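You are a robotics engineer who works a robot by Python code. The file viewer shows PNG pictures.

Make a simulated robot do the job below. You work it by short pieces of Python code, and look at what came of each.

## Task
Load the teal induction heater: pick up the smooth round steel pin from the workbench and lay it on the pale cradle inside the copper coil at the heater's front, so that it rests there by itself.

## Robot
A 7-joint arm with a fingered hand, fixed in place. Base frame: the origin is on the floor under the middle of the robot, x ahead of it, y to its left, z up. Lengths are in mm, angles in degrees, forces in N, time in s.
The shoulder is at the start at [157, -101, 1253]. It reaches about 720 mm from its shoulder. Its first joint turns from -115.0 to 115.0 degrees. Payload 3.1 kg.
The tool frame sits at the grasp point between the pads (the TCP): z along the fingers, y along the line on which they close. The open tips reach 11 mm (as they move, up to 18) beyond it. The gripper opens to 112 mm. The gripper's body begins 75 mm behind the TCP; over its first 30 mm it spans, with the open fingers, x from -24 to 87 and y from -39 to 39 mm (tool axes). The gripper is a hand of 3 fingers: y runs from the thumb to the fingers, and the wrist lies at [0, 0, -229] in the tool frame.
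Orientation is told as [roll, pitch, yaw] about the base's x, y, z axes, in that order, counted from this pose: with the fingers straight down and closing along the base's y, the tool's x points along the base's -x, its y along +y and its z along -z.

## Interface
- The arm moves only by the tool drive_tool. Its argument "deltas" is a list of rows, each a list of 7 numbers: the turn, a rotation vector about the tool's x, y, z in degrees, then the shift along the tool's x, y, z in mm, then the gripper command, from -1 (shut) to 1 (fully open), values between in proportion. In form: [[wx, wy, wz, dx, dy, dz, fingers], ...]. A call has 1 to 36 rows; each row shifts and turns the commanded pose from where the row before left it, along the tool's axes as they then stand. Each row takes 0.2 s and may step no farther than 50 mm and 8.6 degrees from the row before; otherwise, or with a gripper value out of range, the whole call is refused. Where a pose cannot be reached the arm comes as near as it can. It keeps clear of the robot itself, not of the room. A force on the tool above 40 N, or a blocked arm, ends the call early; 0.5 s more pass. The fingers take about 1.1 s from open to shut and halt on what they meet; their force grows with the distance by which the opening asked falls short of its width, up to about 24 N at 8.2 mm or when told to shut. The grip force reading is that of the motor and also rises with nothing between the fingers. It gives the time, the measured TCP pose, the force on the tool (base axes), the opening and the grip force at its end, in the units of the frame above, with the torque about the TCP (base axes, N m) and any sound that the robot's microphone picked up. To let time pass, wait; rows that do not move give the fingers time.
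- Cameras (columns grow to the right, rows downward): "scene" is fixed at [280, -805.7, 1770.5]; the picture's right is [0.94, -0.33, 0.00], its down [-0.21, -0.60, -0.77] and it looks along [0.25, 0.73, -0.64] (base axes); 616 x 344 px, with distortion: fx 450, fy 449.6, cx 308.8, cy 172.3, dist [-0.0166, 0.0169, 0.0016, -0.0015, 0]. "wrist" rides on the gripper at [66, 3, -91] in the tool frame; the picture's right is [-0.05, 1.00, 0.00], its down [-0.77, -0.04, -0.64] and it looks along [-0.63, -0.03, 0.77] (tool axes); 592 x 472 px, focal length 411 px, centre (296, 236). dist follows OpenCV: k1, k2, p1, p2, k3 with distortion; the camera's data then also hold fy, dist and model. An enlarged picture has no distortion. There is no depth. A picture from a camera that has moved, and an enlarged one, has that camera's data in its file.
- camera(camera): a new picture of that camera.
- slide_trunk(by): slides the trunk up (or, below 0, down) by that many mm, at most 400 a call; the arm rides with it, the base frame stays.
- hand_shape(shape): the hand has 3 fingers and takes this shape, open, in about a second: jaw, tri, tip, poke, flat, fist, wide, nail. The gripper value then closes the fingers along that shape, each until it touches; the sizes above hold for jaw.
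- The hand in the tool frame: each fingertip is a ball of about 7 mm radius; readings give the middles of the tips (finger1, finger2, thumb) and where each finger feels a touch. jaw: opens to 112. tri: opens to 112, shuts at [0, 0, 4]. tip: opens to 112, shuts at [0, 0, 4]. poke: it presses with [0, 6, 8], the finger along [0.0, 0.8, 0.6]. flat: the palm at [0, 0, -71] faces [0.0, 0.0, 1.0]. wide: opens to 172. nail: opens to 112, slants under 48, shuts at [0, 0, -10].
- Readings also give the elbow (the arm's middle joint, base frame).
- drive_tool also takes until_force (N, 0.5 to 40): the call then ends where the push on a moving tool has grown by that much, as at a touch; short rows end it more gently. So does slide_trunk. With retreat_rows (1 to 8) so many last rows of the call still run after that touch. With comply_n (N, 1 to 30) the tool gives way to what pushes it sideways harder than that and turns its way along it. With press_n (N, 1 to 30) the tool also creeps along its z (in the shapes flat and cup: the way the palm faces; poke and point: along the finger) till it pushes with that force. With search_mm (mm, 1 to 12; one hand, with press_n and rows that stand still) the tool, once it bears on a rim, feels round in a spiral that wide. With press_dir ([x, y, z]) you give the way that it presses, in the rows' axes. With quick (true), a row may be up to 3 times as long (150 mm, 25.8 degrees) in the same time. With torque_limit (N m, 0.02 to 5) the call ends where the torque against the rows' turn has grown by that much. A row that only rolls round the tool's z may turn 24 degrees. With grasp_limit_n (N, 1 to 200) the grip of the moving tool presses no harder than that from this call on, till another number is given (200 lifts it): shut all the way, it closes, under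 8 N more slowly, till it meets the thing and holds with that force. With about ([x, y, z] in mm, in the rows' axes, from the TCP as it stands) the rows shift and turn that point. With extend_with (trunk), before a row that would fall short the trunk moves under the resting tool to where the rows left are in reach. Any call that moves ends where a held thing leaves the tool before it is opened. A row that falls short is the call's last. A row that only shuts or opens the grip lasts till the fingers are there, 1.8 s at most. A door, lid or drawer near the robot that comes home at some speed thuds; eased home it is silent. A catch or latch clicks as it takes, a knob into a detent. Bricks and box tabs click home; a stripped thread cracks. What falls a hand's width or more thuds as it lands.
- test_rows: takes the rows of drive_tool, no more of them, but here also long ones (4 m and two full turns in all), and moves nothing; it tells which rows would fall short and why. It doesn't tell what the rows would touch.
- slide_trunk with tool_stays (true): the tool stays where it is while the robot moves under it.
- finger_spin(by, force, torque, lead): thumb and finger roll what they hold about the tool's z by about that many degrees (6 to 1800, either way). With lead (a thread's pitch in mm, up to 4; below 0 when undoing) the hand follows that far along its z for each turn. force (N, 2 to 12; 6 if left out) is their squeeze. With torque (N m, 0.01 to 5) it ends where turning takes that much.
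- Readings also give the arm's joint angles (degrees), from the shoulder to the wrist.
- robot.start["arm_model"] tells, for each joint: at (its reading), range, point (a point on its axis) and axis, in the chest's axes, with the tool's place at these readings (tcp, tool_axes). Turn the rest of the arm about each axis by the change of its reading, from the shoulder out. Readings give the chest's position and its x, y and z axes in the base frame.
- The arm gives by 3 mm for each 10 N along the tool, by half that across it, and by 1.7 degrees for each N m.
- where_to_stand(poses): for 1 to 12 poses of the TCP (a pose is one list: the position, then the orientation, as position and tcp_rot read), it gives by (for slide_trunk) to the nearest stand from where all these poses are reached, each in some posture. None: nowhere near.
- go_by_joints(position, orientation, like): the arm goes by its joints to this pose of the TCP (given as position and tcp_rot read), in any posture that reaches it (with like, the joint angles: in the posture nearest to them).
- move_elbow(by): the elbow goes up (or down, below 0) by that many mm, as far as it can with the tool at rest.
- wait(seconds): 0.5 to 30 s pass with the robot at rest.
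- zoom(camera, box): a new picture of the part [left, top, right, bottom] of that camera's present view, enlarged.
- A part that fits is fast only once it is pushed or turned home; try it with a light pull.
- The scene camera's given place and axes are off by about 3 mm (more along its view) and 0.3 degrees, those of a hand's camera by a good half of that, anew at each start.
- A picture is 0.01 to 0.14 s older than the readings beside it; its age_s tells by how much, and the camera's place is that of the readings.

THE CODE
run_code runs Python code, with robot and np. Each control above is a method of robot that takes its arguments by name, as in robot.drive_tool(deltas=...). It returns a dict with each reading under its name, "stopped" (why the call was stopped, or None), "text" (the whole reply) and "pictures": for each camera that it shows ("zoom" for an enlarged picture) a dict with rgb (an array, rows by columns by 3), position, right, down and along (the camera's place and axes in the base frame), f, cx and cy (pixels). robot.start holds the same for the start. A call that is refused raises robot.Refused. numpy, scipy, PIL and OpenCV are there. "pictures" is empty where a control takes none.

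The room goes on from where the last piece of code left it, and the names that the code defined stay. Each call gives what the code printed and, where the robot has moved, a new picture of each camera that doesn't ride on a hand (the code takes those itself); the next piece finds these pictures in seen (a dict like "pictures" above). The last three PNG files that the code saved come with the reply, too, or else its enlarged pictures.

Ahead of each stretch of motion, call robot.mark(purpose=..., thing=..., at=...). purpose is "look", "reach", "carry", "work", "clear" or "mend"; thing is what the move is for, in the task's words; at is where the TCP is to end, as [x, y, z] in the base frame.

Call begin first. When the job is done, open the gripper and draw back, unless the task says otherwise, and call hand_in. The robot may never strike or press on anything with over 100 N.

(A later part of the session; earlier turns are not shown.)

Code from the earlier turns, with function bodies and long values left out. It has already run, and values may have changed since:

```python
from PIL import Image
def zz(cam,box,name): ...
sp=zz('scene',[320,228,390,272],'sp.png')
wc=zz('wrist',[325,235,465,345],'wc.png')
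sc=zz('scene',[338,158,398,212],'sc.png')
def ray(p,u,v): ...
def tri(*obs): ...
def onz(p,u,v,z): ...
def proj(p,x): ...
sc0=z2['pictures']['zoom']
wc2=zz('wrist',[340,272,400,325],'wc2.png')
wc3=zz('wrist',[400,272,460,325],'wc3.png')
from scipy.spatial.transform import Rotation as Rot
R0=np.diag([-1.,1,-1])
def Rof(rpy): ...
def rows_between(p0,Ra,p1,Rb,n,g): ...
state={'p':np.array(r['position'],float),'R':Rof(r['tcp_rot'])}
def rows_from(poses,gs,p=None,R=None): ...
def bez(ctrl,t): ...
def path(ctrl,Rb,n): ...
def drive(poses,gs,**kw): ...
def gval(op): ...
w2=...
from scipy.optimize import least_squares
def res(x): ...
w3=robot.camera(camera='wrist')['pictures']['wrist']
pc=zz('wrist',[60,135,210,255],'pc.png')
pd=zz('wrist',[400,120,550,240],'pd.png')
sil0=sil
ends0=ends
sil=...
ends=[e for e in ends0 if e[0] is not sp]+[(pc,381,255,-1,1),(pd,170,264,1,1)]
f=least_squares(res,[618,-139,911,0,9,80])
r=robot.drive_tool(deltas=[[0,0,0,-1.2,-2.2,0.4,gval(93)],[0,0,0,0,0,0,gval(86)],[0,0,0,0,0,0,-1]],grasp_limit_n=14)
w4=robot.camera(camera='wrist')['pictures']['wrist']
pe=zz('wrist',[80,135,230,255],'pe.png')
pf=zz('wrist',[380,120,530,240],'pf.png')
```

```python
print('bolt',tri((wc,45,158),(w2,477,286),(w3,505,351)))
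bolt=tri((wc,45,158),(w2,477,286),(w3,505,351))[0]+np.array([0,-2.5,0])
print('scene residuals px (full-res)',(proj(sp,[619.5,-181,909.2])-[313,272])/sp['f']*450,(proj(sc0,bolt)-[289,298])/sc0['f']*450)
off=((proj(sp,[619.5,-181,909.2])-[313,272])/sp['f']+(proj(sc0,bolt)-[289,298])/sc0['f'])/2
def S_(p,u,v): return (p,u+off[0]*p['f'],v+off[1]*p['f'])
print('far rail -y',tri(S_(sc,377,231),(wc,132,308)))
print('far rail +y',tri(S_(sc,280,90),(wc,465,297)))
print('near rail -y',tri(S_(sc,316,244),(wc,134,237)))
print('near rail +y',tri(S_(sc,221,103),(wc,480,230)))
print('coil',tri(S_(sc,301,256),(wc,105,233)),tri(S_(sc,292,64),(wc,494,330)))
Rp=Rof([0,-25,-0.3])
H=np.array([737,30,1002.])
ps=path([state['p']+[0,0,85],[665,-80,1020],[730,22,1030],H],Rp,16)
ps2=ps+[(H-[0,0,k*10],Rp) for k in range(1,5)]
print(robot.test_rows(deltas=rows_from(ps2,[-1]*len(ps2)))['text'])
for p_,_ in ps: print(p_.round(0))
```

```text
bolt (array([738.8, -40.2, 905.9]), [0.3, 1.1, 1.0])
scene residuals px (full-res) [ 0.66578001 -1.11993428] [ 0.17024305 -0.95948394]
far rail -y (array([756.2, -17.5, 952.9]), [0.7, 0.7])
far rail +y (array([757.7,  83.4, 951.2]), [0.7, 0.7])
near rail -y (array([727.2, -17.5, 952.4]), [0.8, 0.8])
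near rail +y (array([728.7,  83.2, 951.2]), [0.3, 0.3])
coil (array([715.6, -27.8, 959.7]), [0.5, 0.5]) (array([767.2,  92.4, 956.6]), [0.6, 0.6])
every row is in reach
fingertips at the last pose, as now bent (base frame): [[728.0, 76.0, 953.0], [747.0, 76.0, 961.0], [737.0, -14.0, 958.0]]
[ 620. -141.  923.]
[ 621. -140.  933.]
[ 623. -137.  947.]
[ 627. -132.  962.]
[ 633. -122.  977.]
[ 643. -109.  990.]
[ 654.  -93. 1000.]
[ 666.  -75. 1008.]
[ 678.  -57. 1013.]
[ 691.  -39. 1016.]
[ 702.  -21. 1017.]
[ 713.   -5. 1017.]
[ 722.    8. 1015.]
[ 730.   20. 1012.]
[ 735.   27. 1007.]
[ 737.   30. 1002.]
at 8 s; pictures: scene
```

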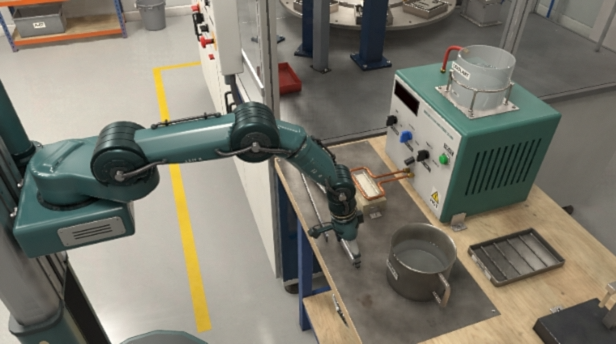

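```python
robot.mark(purpose='carry',thing='steel pin to the cradle',at=[float(x) for x in H])
r=drive(ps,[-1]*len(ps))
w5=robot.camera(camera='wrist')['pictures']['wrist']
Image.fromarray(w5['rgb']).save('w5.png');print({a:b for a,b in w5.items() if a!='rgb'})
s5=zz('scene',[325,135,415,215],'s5.png')
```

```text
time: 10.5
position: [696.7, -25.0, 1019.1]
tcp_rot: [-0.3, -20.9, 0.1]
ft_force: [0.1, 0.2, -0.5]
moment: [0.02, -0.01, -0.02]
opening: 29.8
grip_force: 0.1
shape: tip
fingertips: [[9.6, 21.4, 3.7], [-10.1, 23.6, 4.1], [-0.3, -21.9, 4.2]]
joint angles: [23.1, -27.3, 63.7, 64.3, -3.3, 31.2, -83.2]
elbow: [414.6, -39.0, 1347.7]
joints allow a turn about the tool's z of: [280.0, -90.0]
trunk travel left (down, up): [-850.0, 140.0]
chest position: [2.3, -0.3, 1272.9]
chest axes: [[1.0, 0.0, -0.0019], [0.0, 1.0, 0.0001], [0.0019, -0.0001, 1.0]]
heard: thud
stopped in row 13: the held thing left the tool; the commanded pose is now the measured one
{'position': array([ 605.3,  -22.1, 1079.8]), 'right': array([0.0459, 0.9989, 0.0137]), 'down': array([ 0.4941, -0.0346,  0.8688]), 'along': array([ 0.8682, -0.0331, -0.4951]), 'f': 411.2, 'cx': 296.0, 'cy': 236.0, 'age_s': 0.045}
s5.png (346, 616, 3) {'position': array([ 280. , -805.7, 1770.5]), 'right': array([ 0.9444, -0.3287,  0.    ]), 'down': array([-0.2096, -0.6023, -0.7703]), 'along': array([ 0.2532,  0.7275, -0.6377]), 'f': 1943.2, 'cx': 43.1, 'cy': 161.8, 'age_s': 0.084}
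at 11 s; pictures: scene, w5.png, s5.png
```

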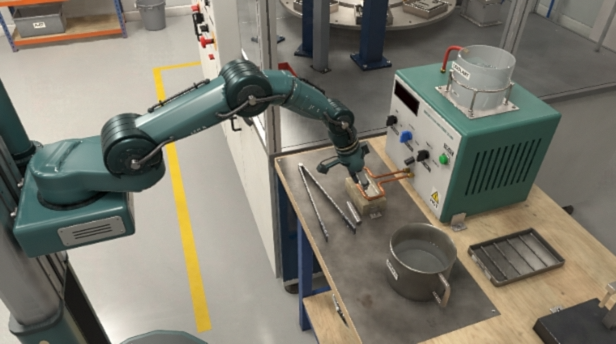

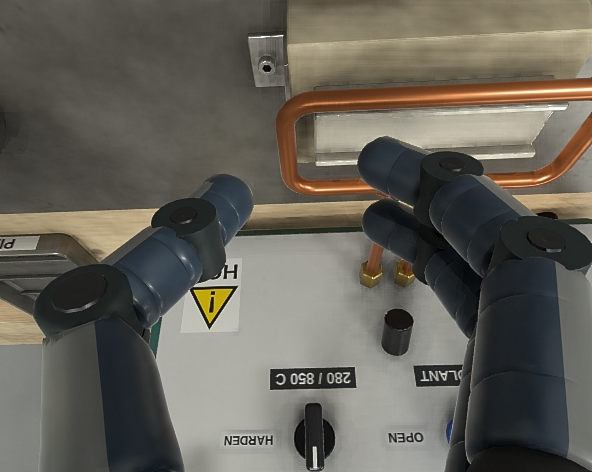

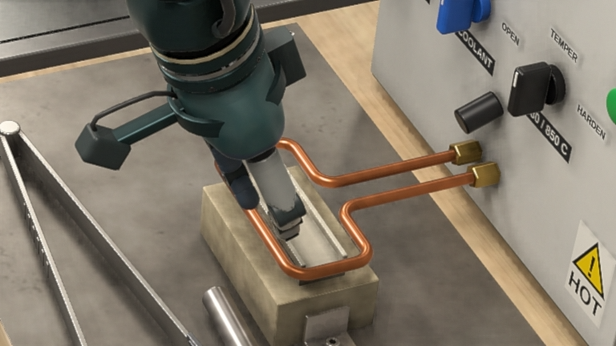

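```python
s6=zz('scene',[325,185,395,250],'s6.png')
s7=zz('scene',[285,150,405,260],'s7.png')
w5z=zz('wrist',[230,0,592,230],'w5z.png')
```

```text
s6.png (346, 616, 3) {'position': array([ 280. , -805.7, 1770.5]), 'right': array([ 0.9444, -0.3287,  0.    ]), 'down': array([-0.2096, -0.6023, -0.7703]), 'along': array([ 0.2532,  0.7275, -0.6377]), 'f': 2393.3, 'cx': 35.2, 'cy': -67.4, 'age_s': 0.119}
s7.png (346, 616, 3) {'position': array([ 280. , -805.7, 1770.5]), 'right': array([ 0.9444, -0.3287,  0.    ]), 'down': array([-0.2096, -0.6023, -0.7703]), 'along': array([ 0.2532,  0.7275, -0.6377]), 'f': 1415.2, 'cx': 193.7, 'cy': 70.3, 'age_s': 0.119}
w5z.png (472, 592, 3) {'position': array([ 605.5,  -21.7, 1079.7]), 'right': array([0.0462, 0.9989, 0.0134]), 'down': array([ 0.4943, -0.0345,  0.8687]), 'along': array([ 0.8681, -0.0335, -0.4952]), 'f': 672.4, 'cx': 107.9, 'cy': 385.9, 'age_s': 0.033}
at 11 s; pictures: s6.png, s7.png, w5z.png
```

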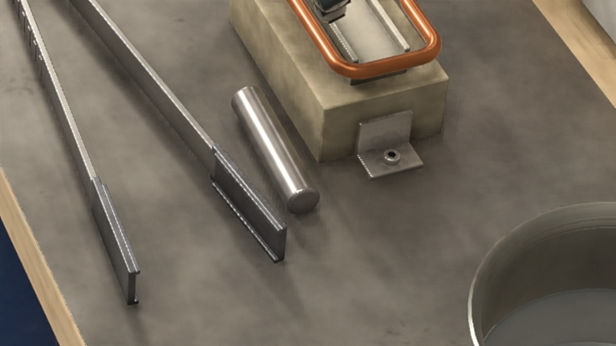

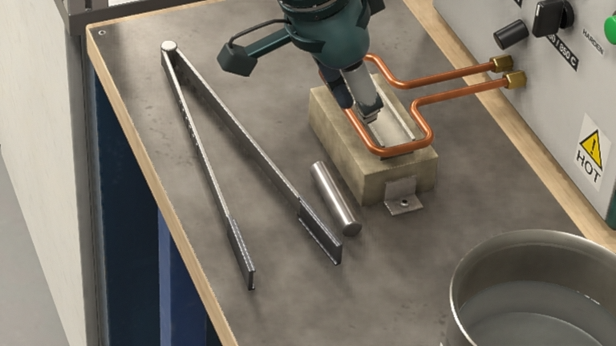

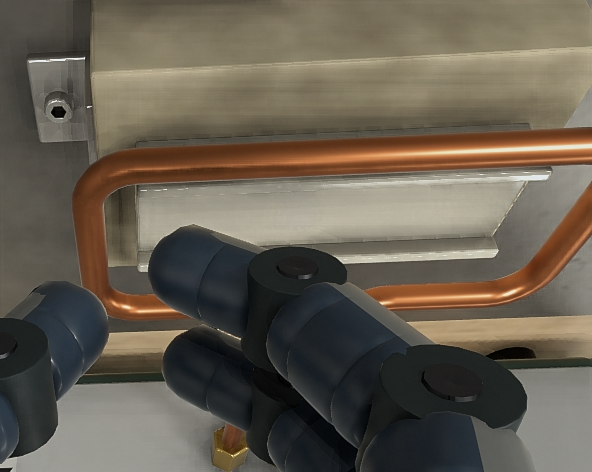

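```python
A=onz(*S_(s6,303,200),909.2);B=onz(*S_(s6,245,101),909.2)
print('pin ends',A,B,np.linalg.norm(A-B),np.degrees(np.arctan2(-(B-A)[0],(B-A)[1])))
print('tongs far tip bottom now',onz(*S_(s6,277,261),900.5),'before',onz(*S_(sp,303,46),900.5))
print('tongs near tip bottom now',onz(*S_(s6,133,303),900.5),'before',onz(*S_(sp,90,110),900.5))
print('tongs far jaw root bottom',onz(*S_(s6,212,181),900.5),'hinge',onz(*S_(s7,168,46),925))
print('block bottom corner',onz(*S_(s6,319,162),900.2),onz(*S_(s6,229,20),900.2))
print('block top corner',tri((wc,97,150),(w5z,91,71)),tri(S_(sc0,233,262),(w5z,91,71)))
print('far rail -y',tri(S_(sc,377,231),(w5z,138,268)),tri((wc,132,308),(w5z,138,268)))
print('far rail +y',tri(S_(sc,280,90),(w5z,497,254)),tri((wc,465,297),(w5z,497,254)))
print('near rail +y',tri(S_(sc,221,103),(w5z,550,175)),tri((wc3,374,153),(w5z,550,175)))
print('near rail -y',tri(S_(sc,316,244),(w5z,140,189)),tri((wc2,181,176),(w5z,140,189)))
# failed grip: pin in the tool frame
sil=[(pe,318,122,1),(pe,590,109,1),(pe,340,373,1),(pe,590,362,1),(pf,0,135,1),(pf,250,124,1),(pf,0,392,1),(pf,255,381,1)]
def res2(x):
    c=x[:3];a=np.array([-np.sin(x[3]),np.cos(x[3]),0]);o_=[]
    for p,u,v,wt in sil:
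        o,d=ray(p,u,v);n=np.cross(d,a);n/=np.linalg.norm(n);o_.append(wt*(abs((c-o)@n)-9))
    for p,u,v,s,wt in [(pe,305,248,-1,1),(pf,272,252,1,1)]:
        o,d=ray(p,u,v);o_+=list(wt*np.cross(c+a*s*40.6-o,d))
    return np.array(o_)
f2=least_squares(res2,[619,-139,909,0]);print(f2.x,np.degrees(f2.x[3]),Rof([0.2,-10,-0.6]).T@(f2.x[:3]-[620,-140.7,916.5]))
```

```text
pin ends [681.8 -60.7 909.2] [682.6  14.8 909.2] 75.50423829163499 -0.6070848778610111
tongs far tip bottom now [656.8 -86.9 900.5] before [657.5 -86.6 900.5]
tongs near tip bottom now [580.4 -89.2 900.5] before [580.7 -89.6 900.5]
tongs far jaw root bottom [647.7 -25.7 900.5] hinge [607.2 205.7 925. ]
block bottom corner [704.8 -30.9 900.2] [703.8  85.5 900.2]
block top corner (array([706.1, -28.2, 936.4]), [0.4, 0.4]) (array([705.6, -28.6, 936. ]), [0.9, 0.9])
far rail -y (array([755.5, -18.8, 954.6]), [1.0, 1.0]) (array([745.9, -18.7, 963.1]), [0.5, 0.5])
far rail +y (array([756.6,  82.1, 953.6]), [1.5, 1.5]) (array([755.9,  82.7, 954.6]), [0.8, 0.8])
near rail +y (array([728.4,  82.8, 952.8]), [1.3, 1.3]) (array([728.,  83., 954.]), [0.5, 0.5])
near rail -y (array([727.5, -17.7, 953.5]), [0.1, 0.1]) (array([727. , -17.6, 954.3]), [0.0, 0.0])
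[ 6.18240852e+02 -1.39534338e+02  9.09454014e+02  5.07281112e-03] 0.29065066767167946 [2.96787109 1.12402151 6.63533018]
at 11 s; pictures: none, as the robot has not moved
```

```python
def Rhand(lean,pinyaw=0.):
    return Rot.from_euler('y',-lean,degrees=True).as_matrix()@Rot.from_euler('z',-173.6+pinyaw,degrees=True).as_matrix()@R0
PIN=np.array([682.2,-21.,909.2])
Rg=Rhand(20,-0.3)
pinch=np.array([-5,0,4.2])
print('pinch line in base',Rg@np.array([-10,89.4,0.5])/90)
G=PIN+[0,0,0.5]-Rg@pinch
pre=G+np.array([-12,0,45.])
rr=robot.wait(seconds=0.5) if False else None
# present pose, from the last camera reading
print(state['p'],G,pre)
N=26
v=np.minimum(1,np.minimum((np.arange(N)+1)/3.,(N-np.arange(N))/5.));e=np.cumsum(v)/v.sum()
Rs=state['R']
def Rmix(u):
    lean=20.9+(20-20.9)*u
    base=Rot.from_euler('y',-lean,degrees=True).as_matrix()@Rot.from_euler('z',(-173.9)*u,degrees=True).as_matrix()@R0
    err=Rot.from_matrix(Rs@(Rot.from_euler('y',-20.9,degrees=True).as_matrix()@R0).T).as_rotvec()
    return Rot.from_rotvec(err*(1-u)).as_matrix()@base
ps=[]
for i in range(N):
    u=(i+1)/N;s=3*u*u-2*u**3
    ps.append((bez([state['p'],[680,-23,1022],[662,-21,1018],pre],s),Rmix(e[i])))
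gs=[gval(30+(98-30)*min(1,(i+1)/20)) for i in range(N)]
rows=rows_from(ps,gs)
print(max(np.linalg.norm(x[:3]) for x in rows))
print(robot.test_rows(deltas=rows)['text'])
for (p_,Q),g,ee in zip(ps,gs,e):
    h=(g+1)*28+7
    tips=[p_+Q@np.array(t) for t in ([10,h,4],[-10,h,4],[0,-h,3])]
    print(round(ee*174),p_.round(0),[t.round(0).tolist() for t in tips])
```

```text
pinch line in base [-0.00272914 -0.99951614 -0.00690543]
[ 696.7  -25.  1019.1] [685.43537554 -20.46867964 915.34712704] [673.43537554 -20.46867964 960.34712704]
7.565029371902004
every row is in reach
fingertips at the last pose, as now bent (base frame): [[686.0, -30.0, 959.0], [667.0, -34.0, 953.0], [674.0, -11.0, 956.0]]
3 [ 696.  -25. 1019.] [[690.0, -1.0, 1012.0], [708.0, -2.0, 1019.0], [697.0, -49.0, 1016.0]]
8 [ 696.  -25. 1019.] [[691.0, 2.0, 1013.0], [710.0, -1.0, 1020.0], [694.0, -50.0, 1015.0]]
15 [ 695.  -25. 1019.] [[694.0, 4.0, 1015.0], [712.0, -1.0, 1021.0], [689.0, -51.0, 1014.0]]
23 [ 693.  -25. 1020.] [[697.0, 6.0, 1016.0], [714.0, -2.0, 1023.0], [684.0, -51.0, 1013.0]]
30 [ 692.  -24. 1020.] [[700.0, 7.0, 1018.0], [716.0, -3.0, 1024.0], [679.0, -51.0, 1012.0]]
38 [ 690.  -24. 1020.] [[702.0, 7.0, 1020.0], [717.0, -5.0, 1026.0], [673.0, -50.0, 1010.0]]
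45 [ 688.  -24. 1020.] [[705.0, 7.0, 1022.0], [718.0, -7.0, 1027.0], [666.0, -48.0, 1008.0]]
53 [ 686.  -24. 1019.] [[708.0, 6.0, 1024.0], [719.0, -10.0, 1028.0], [660.0, -45.0, 1007.0]]
61 [ 683.  -23. 1019.] [[710.0, 4.0, 1025.0], [720.0, -14.0, 1028.0], [654.0, -42.0, 1005.0]]
68 [ 681.  -23. 1018.] [[713.0, 1.0, 1026.0], [720.0, -18.0, 1028.0], [648.0, -38.0, 1003.0]]
76 [ 679.  -23. 1017.] [[715.0, -3.0, 1026.0], [719.0, -22.0, 1028.0], [643.0, -33.0, 1000.0]]
83 [ 676.  -22. 1015.] [[716.0, -7.0, 1025.0], [718.0, -27.0, 1026.0], [638.0, -28.0, 997.0]]
91 [ 675.  -22. 1012.] [[717.0, -13.0, 1024.0], [717.0, -33.0, 1024.0], [634.0, -22.0, 994.0]]
98 [ 673.  -22. 1009.] [[718.0, -19.0, 1022.0], [715.0, -38.0, 1021.0], [631.0, -15.0, 991.0]]
106 [ 672.  -22. 1006.] [[718.0, -25.0, 1019.0], [713.0, -44.0, 1017.0], [630.0, -9.0, 987.0]]
113 [ 671.  -21. 1002.] [[718.0, -32.0, 1015.0], [711.0, -50.0, 1012.0], [629.0, -2.0, 983.0]]
121 [670. -21. 997.] [[717.0, -39.0, 1010.0], [708.0, -56.0, 1006.0], [630.0, 5.0, 979.0]]
129 [670. -21. 992.] [[716.0, -46.0, 1004.0], [704.0, -62.0, 1000.0], [632.0, 12.0, 975.0]]
136 [670. -21. 986.] [[713.0, -53.0, 998.0], [700.0, -67.0, 993.0], [636.0, 18.0, 970.0]]
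144 [670. -21. 981.] [[710.0, -60.0, 991.0], [695.0, -72.0, 986.0], [640.0, 24.0, 967.0]]
151 [671. -21. 976.] [[706.0, -65.0, 984.0], [689.0, -75.0, 978.0], [647.0, 28.0, 963.0]]
159 [672. -21. 971.] [[701.0, -69.0, 977.0], [683.0, -76.0, 971.0], [654.0, 32.0, 961.0]]
165 [672. -21. 967.] [[696.0, -72.0, 971.0], [678.0, -77.0, 964.0], [660.0, 34.0, 959.0]]
169 [673. -20. 963.] [[693.0, -74.0, 966.0], [675.0, -77.0, 960.0], [664.0, 35.0, 957.0]]
172 [673. -20. 961.] [[691.0, -75.0, 963.0], [672.0, -77.0, 956.0], [667.0, 35.0, 956.0]]
174 [673. -20. 960.] [[690.0, -75.0, 962.0], [671.0, -77.0, 955.0], [669.0, 35.0, 955.0]]
at 11 s; pictures: scene
```

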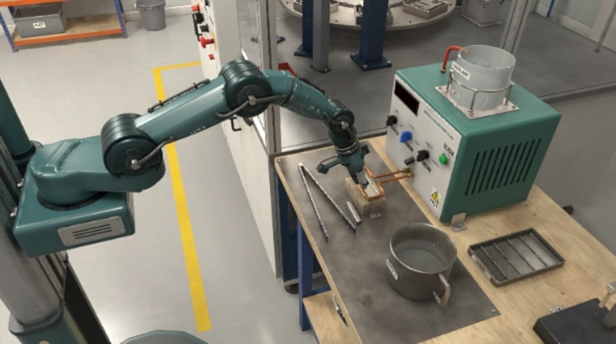

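```python
robot.mark(purpose='mend',thing='fallen steel pin',at=[float(x) for x in pre])
r=drive(ps,gs)
w6=robot.camera(camera='wrist')['pictures']['wrist']
Image.fromarray(w6['rgb']).save('w6.png');print({a:b for a,b in w6.items() if a!='rgb'})
```

```text
time: 17.7
position: [673.9, -19.3, 961.2]
tcp_rot: [2.1, 19.9, -173.6]
ft_force: [-0.3, 0.0, 0.3]
moment: [-0.04, -0.04, -0.01]
opening: 98.2
grip_force: 0.0
shape: tip
fingertips: [[9.3, 55.7, 5.4], [-10.4, 56.3, 5.2], [0.0, -56.9, 3.8]]
joint angles: [-5.6, 10.8, 66.5, 75.9, 6.6, 17.5, 72.8]
elbow: [428.3, -8.0, 1336.1]
joints allow a turn about the tool's z of: [100.0, -270.0]
trunk travel left (down, up): [-850.0, 140.0]
chest position: [3.4, 0.6, 1273.2]
chest axes: [[1.0, 0.0, -0.0023], [0.0, 1.0, -0.0011], [0.0023, 0.0011, 1.0]]
{'position': array([ 705.2,  -16.7, 1069.7]), 'right': array([ 0.0554, -0.9983,  0.017 ]), 'down': array([-0.942 , -0.0466,  0.3324]), 'along': array([-0.3311, -0.0345, -0.943 ]), 'f': 411.2, 'cx': 296.0, 'cy': 236.0, 'age_s': 0.031}
at 18 s; pictures: scene, w6.png
```

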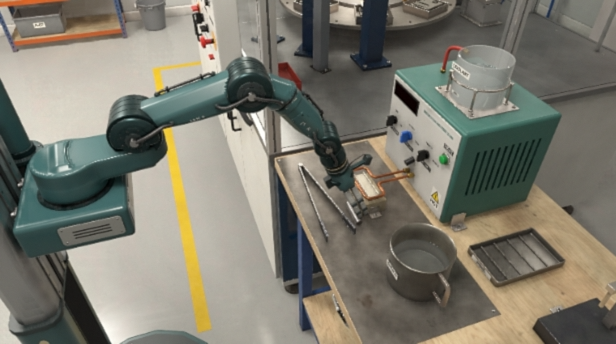

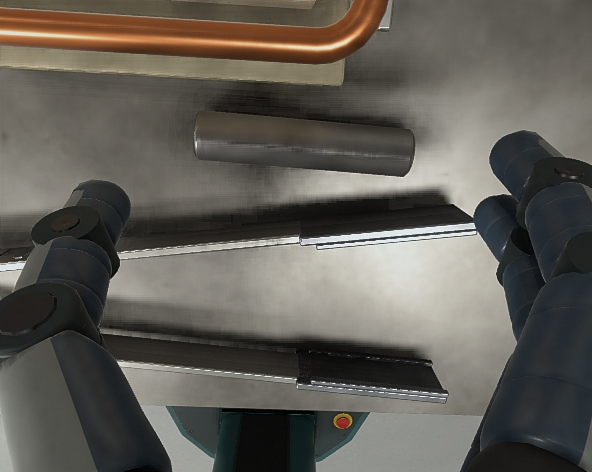

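```python
pg=zz('wrist',[170,95,270,175],'pg.png')
ph=zz('wrist',[340,110,440,190],'ph.png')
pi_=zz('wrist',[300,0,520,260],'pi.png')
```

```text
pg.png (472, 592, 3) {'position': array([ 705.2,  -16.7, 1069.7]), 'right': array([ 0.0554, -0.9983,  0.017 ]), 'down': array([-0.942 , -0.0466,  0.3324]), 'along': array([-0.3311, -0.0345, -0.943 ]), 'f': 2426.0, 'cx': 744.4, 'cy': 831.9, 'age_s': 0.031}
ph.png (472, 592, 3) {'position': array([ 705.2,  -16.7, 1069.7]), 'right': array([ 0.0554, -0.9983,  0.017 ]), 'down': array([-0.942 , -0.0466,  0.3324]), 'along': array([-0.3311, -0.0345, -0.943 ]), 'f': 2426.0, 'cx': -258.6, 'cy': 743.4, 'age_s': 0.031}
pi.png (472, 592, 3) {'position': array([ 705.2,  -16.7, 1069.7]), 'right': array([ 0.0554, -0.9983,  0.017 ]), 'down': array([-0.942 , -0.0466,  0.3324]), 'along': array([-0.3311, -0.0345, -0.943 ]), 'f': 746.5, 'cx': 89.0, 'cy': 428.4, 'age_s': 0.031}
at 18 s; pictures: pg.png, ph.png, pi.png
```

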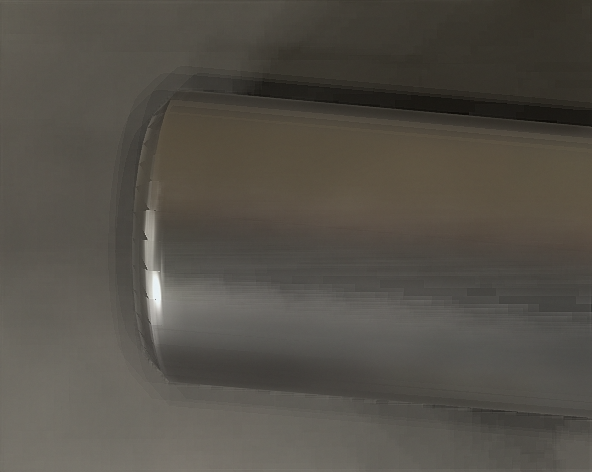

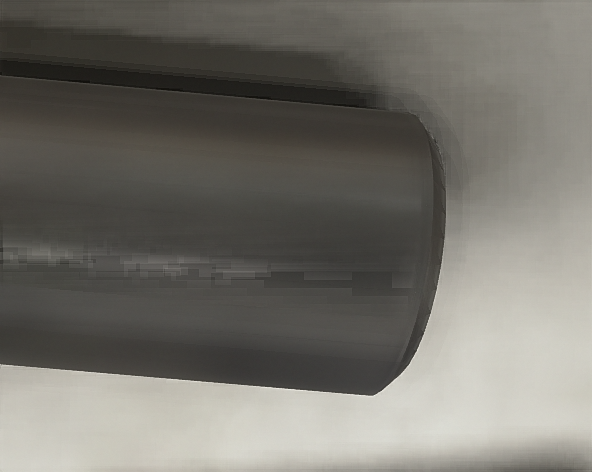

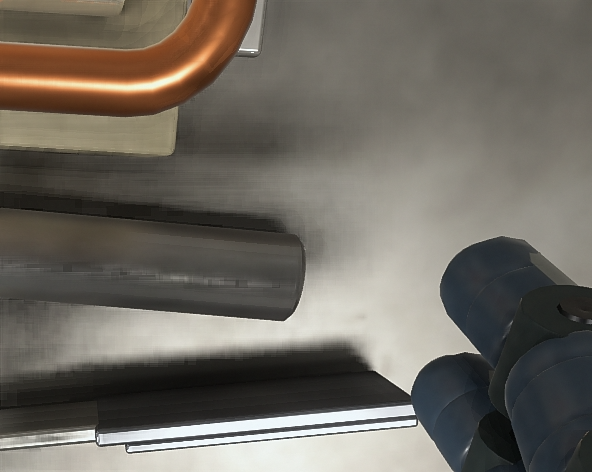

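```python
def fitpin(sil,ends,x0):
    def rs(x):
        c=x[:3];a=np.array([-np.sin(x[3]),np.cos(x[3]),x[4]]);a/=np.linalg.norm(a);o_=[x[4]*20]
        for p,u,v in sil:
            o,d=ray(p,u,v);n=np.cross(d,a);n/=np.linalg.norm(n);o_.append(abs((c-o)@n)-9)
        for p,u,v,s in ends:
            o,d=ray(p,u,v);o_+=list(np.cross(c+a*s*40.4-o,d))
        return np.array(o_)
    f=least_squares(rs,list(x0)+[0,0]);return f.x[:3],np.degrees(f.x[3:]),rs(f.x).round(2)
c,ang,e_=fitpin([(pg,180,92),(pg,590,127),(pg,172,382),(pg,590,418),(ph,0,75),(ph,410,113),(ph,0,364),(ph,373,395)],[(pg,162,236,1),(ph,406,255,-1)],PIN)
print(c,ang,e_)
print('block corner yaw180',onz(pi_,176,154,936.3),'yaw0',onz(w5z,91,71,936.3))
print('tongs tip top',onz(pi_,414,404,925),onz(pi_,417,424,925))
print('coil bar edges',onz(pi_,0,43,960),onz(pi_,0,109,960))
print('rail',onz(pi_,124,12,954))
print(state['R'][:,0],state['R'][:,1])
```

```text
[686.40287758 -23.57162814 910.7477181 ] [-1.79028603 -0.0038653 ] [-0.   -0.04  0.05  0.02  0.08  0.07 -0.02  0.08  0.06 -0.04 -0.07 -0.01
  0.04 -0.09  0.02]
block corner yaw180 [707.9 -33.5 936.3] yaw0 [706.5 -28.4 936.3]
tongs tip top [663.  -88.2 925. ] [658.7 -89.7 925. ]
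coil bar edges [719.8  -6.  960. ] [711.8  -6.2 960. ]
rail [725.4 -22.4 954. ]
[0.93442818 0.10481291 0.34037955] [ 0.09899903 -0.99449082  0.03445564]
at 18 s; pictures: none, as the robot has not moved
```

```python
PIN=np.array([685.1,-21.,910.])
Rg=Rhand(20,-1.9)
G=PIN+[0,0,0.7]-Rg@np.array([-5.2,-0.5,4.5])
robot.mark(purpose='mend',thing='fallen steel pin',at=[float(x) for x in G])
ps=path([G],Rg,7)
r=drive(ps,[gval(98)]*7)
print(G)
w7=robot.camera(camera='wrist')['pictures']['wrist']
Image.fromarray(w7['rgb']).save('w7.png')
pj=zz('wrist',[60,150,210,270],'pj.png')
pk=zz('wrist',[400,130,560,270],'pk.png')
```

```text
time: 19.6
position: [687.8, -24.2, 915.0]
tcp_rot: [1.7, 19.7, -175.2]
ft_force: [0.0, 0.1, 0.4]
moment: [-0.01, -0.02, -0.03]
opening: 98.2
grip_force: 0.2
shape: tip
fingertips: [[9.3, 55.7, 5.4], [-10.4, 56.3, 5.2], [0.0, -56.9, 3.8]]
joint angles: [-4.8, 9.7, 79.4, 60.4, 4.7, 20.5, 76.6]
elbow: [434.8, -7.8, 1282.9]
joints allow a turn about the tool's z of: [100.0, -260.0]
trunk travel left (down, up): [-850.0, 140.0]
chest position: [3.5, 0.6, 1273.2]
chest axes: [[1.0, 0.0, -0.0024], [0.0, 1.0, -0.001], [0.0024, 0.001, 1.0]]
[688.46911155 -21.09047137 916.7150563 ]
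pj.png (472, 592, 3) {'position': array([ 719.6,  -20.4, 1023.1]), 'right': array([ 0.0293, -0.9995,  0.0132]), 'down': array([-0.9412, -0.0231,  0.3371]), 'along': array([-0.3366, -0.0222, -0.9414]), 'f': 1617.3, 'cx': 929.3, 'cy': 338.3, 'age_s': 0.042}
pk.png (472, 592, 3) {'position': array([ 719.6,  -20.4, 1023.1]), 'right': array([ 0.0293, -0.9995,  0.0132]), 'down': array([-0.9412, -0.0231,  0.3371]), 'along': array([-0.3366, -0.0222, -0.9414]), 'f': 1386.3, 'cx': -324.3, 'cy': 357.4, 'age_s': 0.042}
at 20 s; pictures: scene, w7.png, pj.png, pk.png
```

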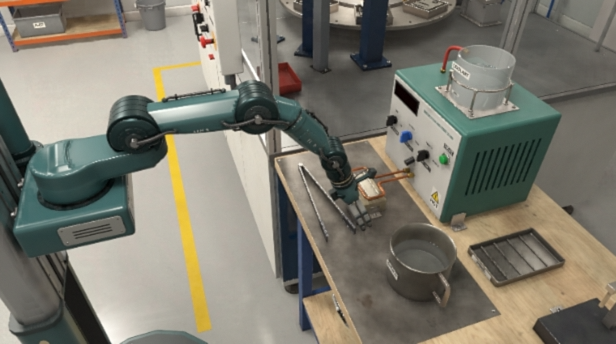

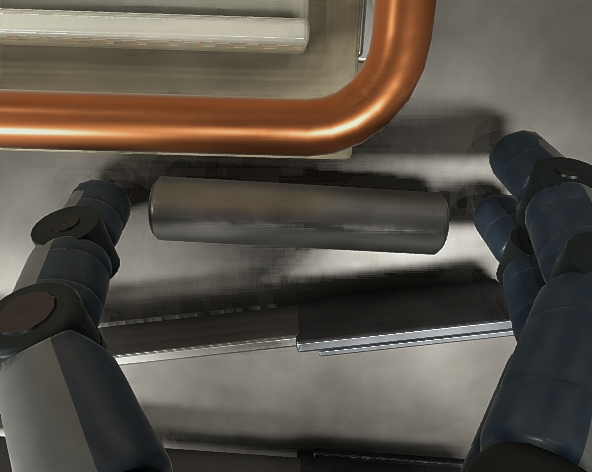

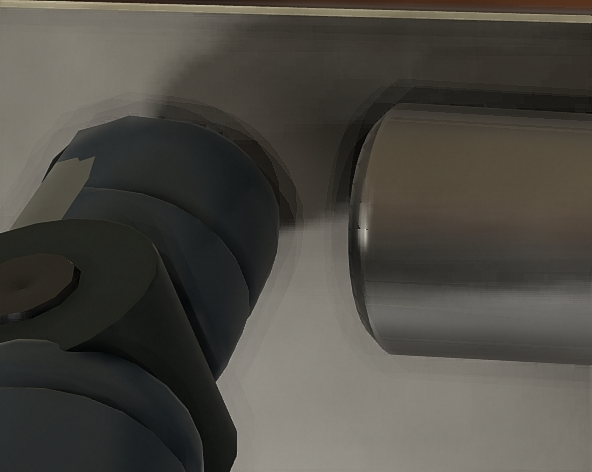

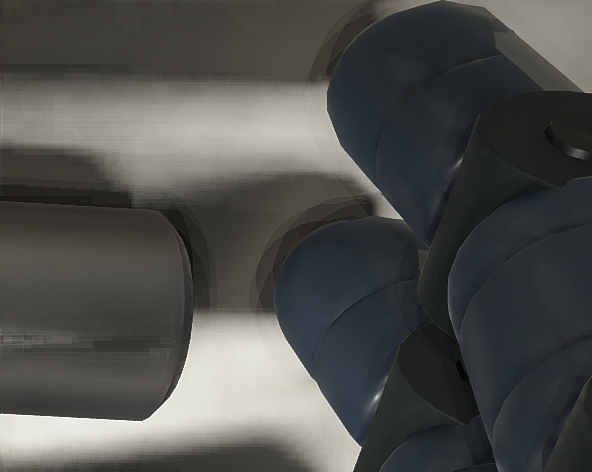

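```python
c,ang,e_=fitpin([(pj,395,102),(pj,590,114),(pj,392,354),(pj,590,365),(pk,0,202),(pk,155,210),(pk,0,413),(pk,143,420)],[(pj,378,229,1),(pk,165,315,-1)],PIN)
print(c,ang,e_)
bias=np.array([-1,-2.7,-0.8])
a=np.array([-np.sin(np.radians(ang[0])),np.cos(np.radians(ang[0])),0])
for s in (1,0,-1): print(s,(state['R'].T@(c+a*s*40-state['p'])+bias).round(1))
print('pin base',c+state['R']@bias)
```

```text
[685.76136694 -24.02072892 911.55547265] [-1.85622366  0.0086221 ] [ 0.   -0.03 -0.08 -0.12 -0.08 -0.18 -0.1  -0.05 -0.1   0.09  0.05 -0.01
 -0.08 -0.1   0.06]
1 [  0.3 -42.9   2.1]
0 [-4.1 -3.1  1.8]
-1 [-8.4 36.6  1.4]
pin base [684.35367572 -21.40680948 911.89581161]
at 20 s; pictures: none, as the robot has not moved
```

```python
d=np.array([0.7,-2.6,-2.3])
robot.mark(purpose='mend',thing='fallen steel pin',at=[float(x) for x in state['p']+state['R']@d])
r=robot.drive_tool(deltas=[[0,0,0]+[float(x) for x in d]+[gval(94)],[0,0,0,0,0,0,gval(87)],[0,0,0,0,0,0,gval(70)],[0,0,0,0,0,0,gval(70)]],grasp_limit_n=18)
state['p']=np.array(r['position'],float);state['R']=Rof(r['tcp_rot'])
print(r['text'])
w8=robot.camera(camera='wrist')['pictures']['wrist']
Image.fromarray(w8['rgb']).save('w8.png')
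pl=zz('wrist',[80,150,230,270],'pl.png')
pm=zz('wrist',[380,130,540,270],'pm.png')
```

```text
time: 22.1
position: [688.2, -19.6, 918.2]
tcp_rot: [1.6, 19.7, -175.2]
ft_force: [0.4, -1.1, -0.4]
mean force: [-0.08, 0.2, -0.09]
moment: [0.05, -0.01, 0.0]
opening: 66.1
grip_force: 2.8
shape: tip
fingertips: [[10.0, 32.7, 5.5], [-10.4, 47.9, 3.7], [0.2, -41.7, 3.6]]
touch: [-, [-8.5, 43.6, 3.9], [-0.6, -35.9, 4.4]]
joint angles: [-5.2, 9.8, 78.8, 61.1, 4.6, 20.3, 76.9]
elbow: [439.4, -8.8, 1281.3]
joints allow a turn about the tool's z of: [100.0, -270.0]
trunk travel left (down, up): [-850.0, 140.0]
chest position: [3.6, 0.5, 1273.2]
chest axes: [[1.0, -0.0001, -0.0025], [0.0001, 1.0, -0.001], [0.0025, 0.001, 1.0]]
pl.png (472, 592, 3) {'position': array([ 720. ,  -19.1, 1024.6]), 'right': array([ 0.0303, -0.9995,  0.01  ]), 'down': array([-0.9413, -0.0251,  0.3366]), 'along': array([-0.3362, -0.0196, -0.9415]), 'f': 1617.3, 'cx': 850.6, 'cy': 338.3, 'age_s': 0.035}
pm.png (472, 592, 3) {'position': array([ 720. ,  -19.1, 1024.6]), 'right': array([ 0.0303, -0.9995,  0.01  ]), 'down': array([-0.9413, -0.0251,  0.3366]), 'along': array([-0.3362, -0.0196, -0.9415]), 'f': 1386.3, 'cx': -256.9, 'cy': 357.4, 'age_s': 0.035}
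at 22 s; pictures: scene, w8.png, pl.png, pm.png
```

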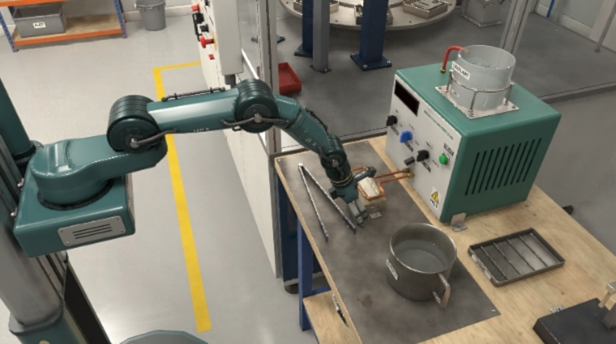

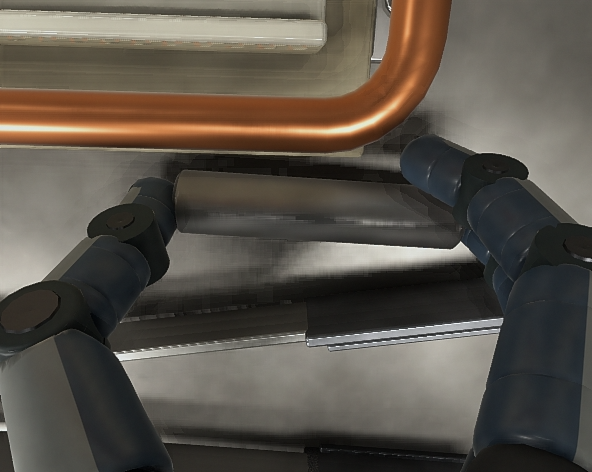

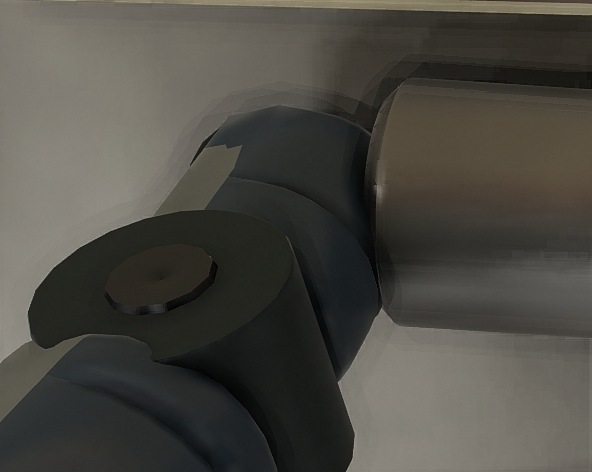

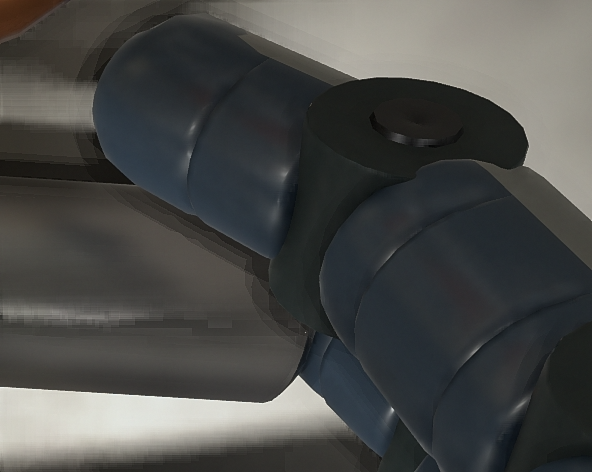

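```python
r=robot.drive_tool(deltas=[[0,0,0,0,0,0,gval(61)],[0,0,0,0,0,0,gval(61)]])
state['p']=np.array(r['position'],float);state['R']=Rof(r['tcp_rot'])
print(r['text'])
w9=robot.camera(camera='wrist')['pictures']['wrist']
Image.fromarray(w9['rgb']).save('w9.png')
pn=zz('wrist',[80,150,230,270],'pn.png')
po=zz('wrist',[360,120,540,270],'po.png')
```

```text
time: 23.2
position: [688.2, -19.4, 918.0]
tcp_rot: [1.7, 19.7, -175.2]
ft_force: [0.1, -0.8, -0.1]
mean force: [0.08, 0.02, 0.08]
moment: [0.06, -0.03, 0.0]
opening: 61.9
grip_force: 3.9
shape: tip
fingertips: [[10.5, 27.5, 4.4], [-10.1, 49.1, 3.4], [0.2, -41.4, 4.0]]
touch: [-, [-9.3, 44.8, 3.7], [-0.4, -34.6, 3.1]]
joint angles: [-5.2, 9.9, 78.8, 61.1, 4.5, 20.3, 76.9]
elbow: [439.4, -8.8, 1281.3]
joints allow a turn about the tool's z of: [100.0, -270.0]
trunk travel left (down, up): [-850.0, 140.0]
chest position: [3.7, 0.6, 1273.2]
chest axes: [[1.0, 0.0, -0.0026], [0.0, 1.0, -0.001], [0.0026, 0.001, 1.0]]
pn.png (472, 592, 3) {'position': array([ 720. ,  -19. , 1024.4]), 'right': array([ 0.0304, -0.9995,  0.0105]), 'down': array([-0.9413, -0.025 ,  0.3367]), 'along': array([-0.3362, -0.0201, -0.9415]), 'f': 1617.3, 'cx': 850.6, 'cy': 338.3, 'age_s': 0.032}
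po.png (472, 592, 3) {'position': array([ 720. ,  -19. , 1024.4]), 'right': array([ 0.0304, -0.9995,  0.0105]), 'down': array([-0.9413, -0.025 ,  0.3367]), 'along': array([-0.3362, -0.0201, -0.9415]), 'f': 1293.9, 'cx': -188.6, 'cy': 365.0, 'age_s': 0.032}
at 23 s; pictures: scene, w9.png, pn.png, po.png
```

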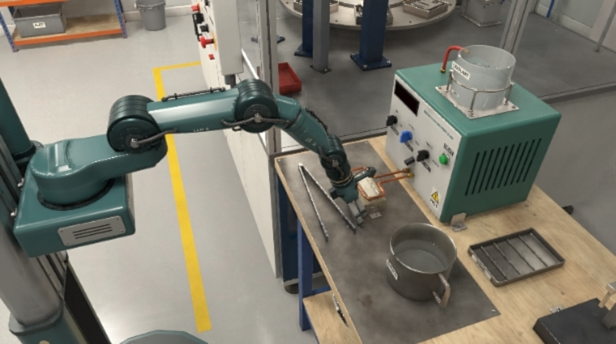

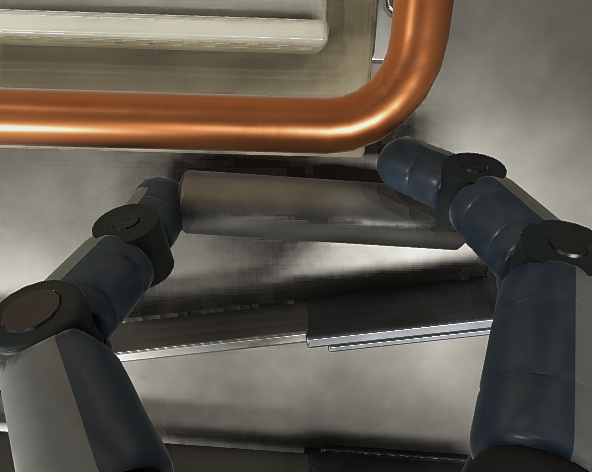

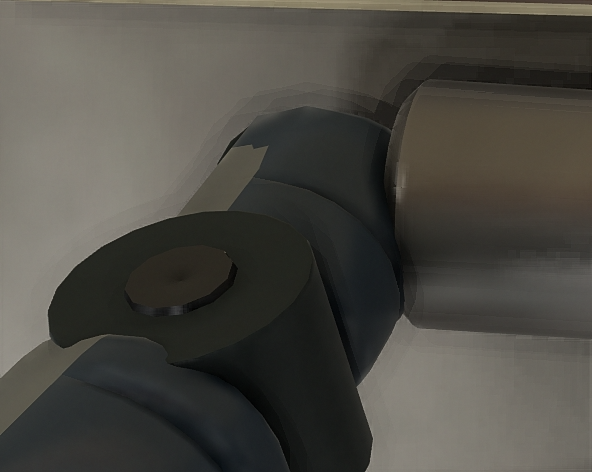

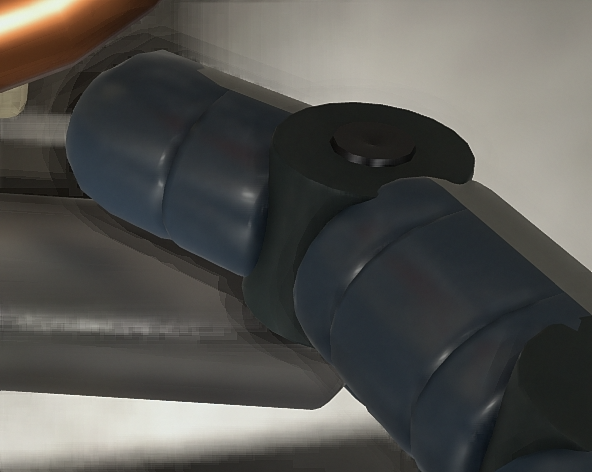

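```python
GH=gval(41)
T=state['p']+np.array([-2.,0,9])
robot.mark(purpose='mend',thing='fallen steel pin',at=[float(x) for x in T])
ps=[(state['p'].copy(),state['R'])]+path([T],state['R'],4)
r=drive(ps,[GH]*5)
q1=zz('wrist',[90,120,520,290],'q1.png')
r=robot.wait(seconds=1.5);print(r['text'])
q2=zz('wrist',[90,120,520,290],'q2.png')
s8=zz('scene',[325,175,395,240],'s8.png')
```

```text
time: 24.6
position: [685.6, -18.7, 925.9]
tcp_rot: [1.7, 19.8, -175.2]
ft_force: [-0.6, 0.3, -1.2]
moment: [0.01, 0.0, 0.01]
opening: 57.9
grip_force: 18.2
shape: tip
fingertips: [[10.2, 18.7, 2.1], [-9.4, 49.9, 3.8], [-0.1, -37.9, 2.8]]
touch: [-, [-9.2, 45.9, 4.7], [-0.8, -34.4, 3.4]]
joint angles: [-5.7, 10.3, 76.3, 63.8, 4.6, 20.0, 76.8]
elbow: [434.7, -5.1, 1294.7]
joints allow a turn about the tool's z of: [100.0, -270.0]
trunk travel left (down, up): [-850.0, 140.0]
chest position: [3.7, 0.6, 1273.2]
chest axes: [[1.0, 0.0, -0.0025], [0.0, 1.0, -0.001], [0.0025, 0.001, 1.0]]
q1.png (472, 592, 3) {'position': array([ 717.6,  -16.4, 1034.9]), 'right': array([ 0.0297, -0.9995,  0.0125]), 'down': array([-0.9411, -0.0238,  0.3372]), 'along': array([-0.3367, -0.0218, -0.9413]), 'f': 566.1, 'cx': 283.6, 'cy': 278.7, 'age_s': 0.044}
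time: 26.1
position: [685.4, -19.2, 926.4]
tcp_rot: [1.6, 19.7, -175.2]
ft_force: [-0.3, -0.2, -1.1]
mean force: [-0.12, -0.02, -1.42]
moment: [0.0, 0.0, -0.02]
opening: 57.9
grip_force: 18.0
shape: tip
fingertips: [[10.2, 18.7, 2.1], [-9.4, 49.9, 3.8], [-0.1, -37.9, 2.8]]
touch: [-, [-8.9, 46.0, 3.7], [-0.7, -33.5, 3.1]]
joint angles: [-5.6, 10.3, 76.2, 64.0, 4.7, 20.0, 76.7]
elbow: [433.6, -7.6, 1296.6]
trunk travel left (down, up): [-850.0, 140.0]
chest position: [3.8, 0.6, 1273.2]
chest axes: [[1.0, 0.0, -0.0026], [0.0, 1.0, -0.001], [0.0026, 0.001, 1.0]]
q2.png (472, 592, 3) {'position': array([ 718.4,  -16.1, 1033.7]), 'right': array([ 0.0307, -0.9995,  0.0102]), 'down': array([-0.9412, -0.0254,  0.337 ]), 'along': array([-0.3366, -0.02  , -0.9415]), 'f': 566.1, 'cx': 283.6, 'cy': 278.7, 'age_s': 0.04}
s8.png (346, 616, 3) {'position': array([ 280. , -805.7, 1770.5]), 'right': array([ 0.9444, -0.3287,  0.    ]), 'down': array([-0.2096, -0.6023, -0.7703]), 'along': array([ 0.2532,  0.7275, -0.6377]), 'f': 2396.2, 'cx': 34.9, 'cy': -14.4, 'age_s': 0.059}
at 26 s; pictures: scene, q1.png, q2.png, s8.png
```

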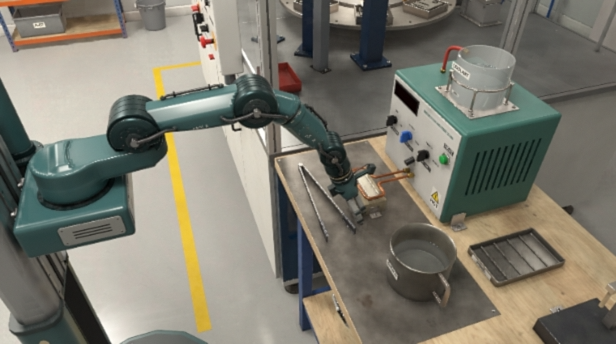

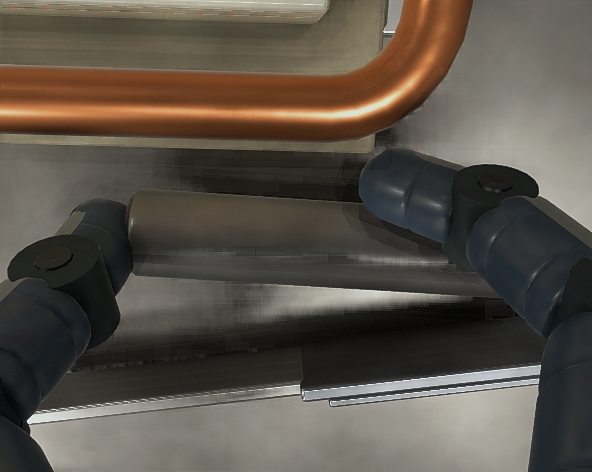

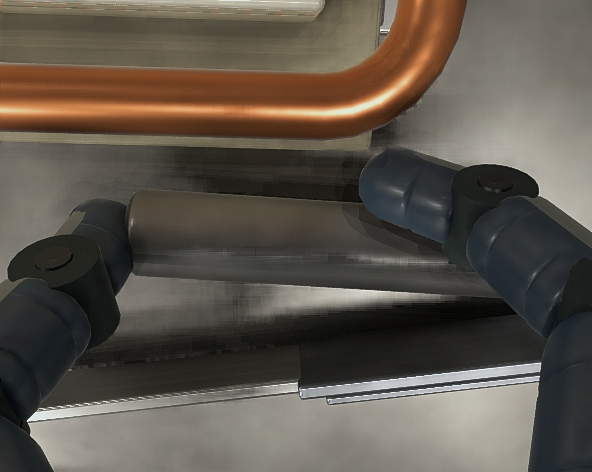

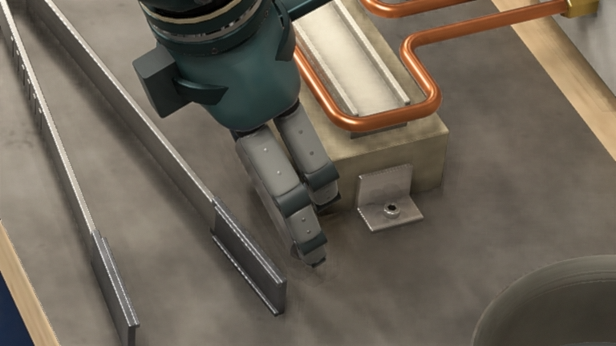

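```python
state['p']=np.array([686.3,-19.0,926.0]);state['R']=Rof([1.65,19.75,-175.2])
Rp=Rhand(26.5,-0.3)
H=np.array([742.5,32.0,986.])
ps=path([[683,-19,985],[676,-19,1020],[735,25,1020],H],Rp,16)
ps2=ps+[(H-[0,0,k*10],Rp) for k in range(1,4)]
t=robot.test_rows(deltas=rows_from(ps2,[GH]*len(ps2)));print(t['text'])
for p_,Q in ps: print(p_.round(0),(p_+Q@[-4.5,6,3.3]).round(0),(p_+Q@[10.2,18.7,2.1]).round(0))
```

```text
every row is in reach
fingertips at the last pose, as now bent (base frame): [[754.0, 15.0, 961.0], [740.0, -18.0, 952.0], [740.0, 70.0, 953.0]]
[686. -19. 930.] [683. -25. 925.] [698. -37. 932.]
[686. -19. 936.] [683. -25. 931.] [697. -37. 938.]
[685. -19. 944.] [683. -25. 939.] [697. -37. 946.]
[685. -19. 953.] [682. -25. 949.] [696. -36. 955.]
[685. -18. 964.] [682. -24. 960.] [696. -36. 967.]
[685. -17. 976.] [683. -23. 972.] [697. -34. 979.]
[688. -14. 988.] [685. -20. 984.] [699. -31. 991.]
[693.  -9. 999.] [691. -15. 994.] [ 705.  -26. 1001.]
[ 701.   -2. 1006.] [ 699.   -8. 1001.] [ 713.  -19. 1009.]
[ 711.    6. 1009.] [ 708.   -0. 1004.] [ 722.  -11. 1012.]
[ 720.   14. 1008.] [ 718.    7. 1003.] [ 732.   -4. 1011.]
[ 728.   20. 1005.] [ 726.   14. 1000.] [ 740.    3. 1008.]
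[ 735.   25. 1000.] [733.  19. 995.] [ 746.    8. 1003.]
[739.  29. 994.] [737.  23. 990.] [751.  12. 998.]
[742.  31. 989.] [740.  25. 985.] [753.  14. 993.]
[742.  32. 986.] [741.  26. 981.] [754.  14. 990.]
at 26 s; pictures: scene
```

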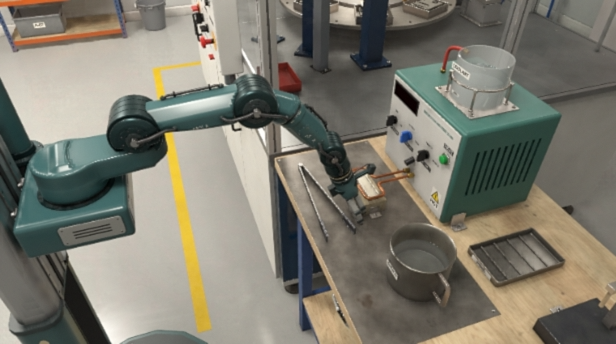

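```python
robot.mark(purpose='carry',thing='steel pin to the cradle',at=[float(x) for x in H])
r=drive(ps,[GH]*len(ps))
w10=robot.camera(camera='wrist')['pictures']['wrist']
Image.fromarray(w10['rgb']).save('w10.png');print({a:b for a,b in w10.items() if a!='rgb'})
s9=zz('scene',[330,145,410,215],'s9.png')
```

```text
time: 29.6
position: [744.1, 31.9, 986.7]
tcp_rot: [2.9, 26.6, -173.3]
ft_force: [-0.8, -0.7, -1.0]
moment: [0.0, -0.02, -0.01]
opening: 57.9
grip_force: 18.3
shape: tip
fingertips: [[10.2, 18.7, 2.1], [-9.4, 49.9, 3.8], [-0.1, -37.9, 2.8]]
touch: [-, [-9.1, 46.0, 4.2], [-0.7, -34.2, 2.7]]
joint angles: [-9.8, 8.9, 75.3, 50.9, -0.6, 26.9, 85.4]
elbow: [436.3, 29.1, 1300.4]
joints allow a turn about the tool's z of: [90.0, -270.0]
trunk travel left (down, up): [-850.0, 140.0]
chest position: [3.3, 2.5, 1272.3]
chest axes: [[1.0, 0.0, -0.0028], [0.0, 1.0, -0.0013], [0.0028, 0.0013, 1.0]]
{'position': array([ 762. ,   35.9, 1097.3]), 'right': array([ 0.0525, -0.9983,  0.0258]), 'down': array([-0.974 , -0.0454,  0.2222]), 'along': array([-0.2207, -0.0368, -0.9747]), 'f': 411.2, 'cx': 296.0, 'cy': 236.0, 'age_s': 0.03}
s9.png (346, 616, 3) {'position': array([ 280. , -805.7, 1770.5]), 'right': array([ 0.9444, -0.3287,  0.    ]), 'down': array([-0.2096, -0.6023, -0.7703]), 'along': array([ 0.2532,  0.7275, -0.6377]), 'f': 2221.7, 'cx': 5.3, 'cy': 135.3, 'age_s': 0.082}
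at 30 s; pictures: scene, w10.png, s9.png
```

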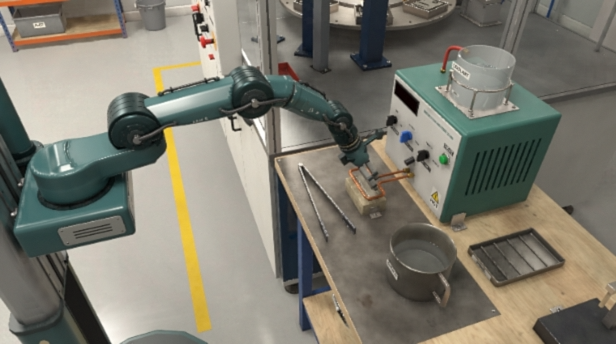

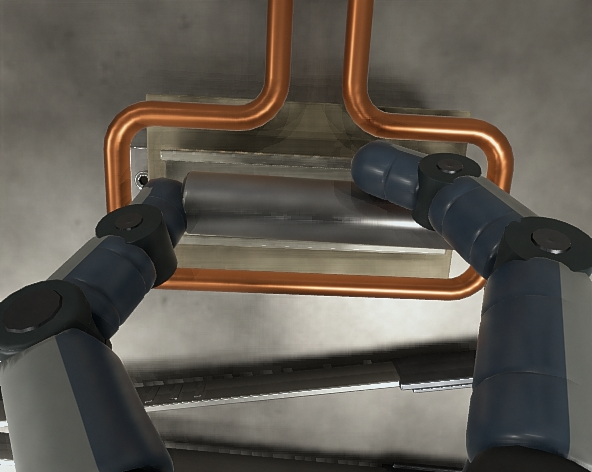

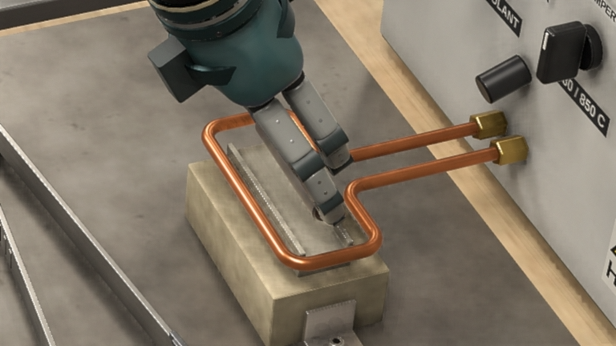

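```python
u1=zz('wrist',[90,90,340,300],'u1.png')
u2=zz('wrist',[290,95,540,305],'u2.png')
```

```text
u1.png (472, 592, 3) {'position': array([ 762. ,   35.9, 1097.3]), 'right': array([ 0.0525, -0.9983,  0.0258]), 'down': array([-0.974 , -0.0454,  0.2222]), 'along': array([-0.2207, -0.0368, -0.9747]), 'f': 924.2, 'cx': 478.1, 'cy': 328.2, 'age_s': 0.03}
u2.png (472, 592, 3) {'position': array([ 762. ,   35.9, 1097.3]), 'right': array([ 0.0525, -0.9983,  0.0258]), 'down': array([-0.974 , -0.0454,  0.2222]), 'along': array([-0.2207, -0.0368, -0.9747]), 'f': 924.2, 'cx': 28.5, 'cy': 316.9, 'age_s': 0.03}
at 30 s; pictures: u1.png, u2.png
```

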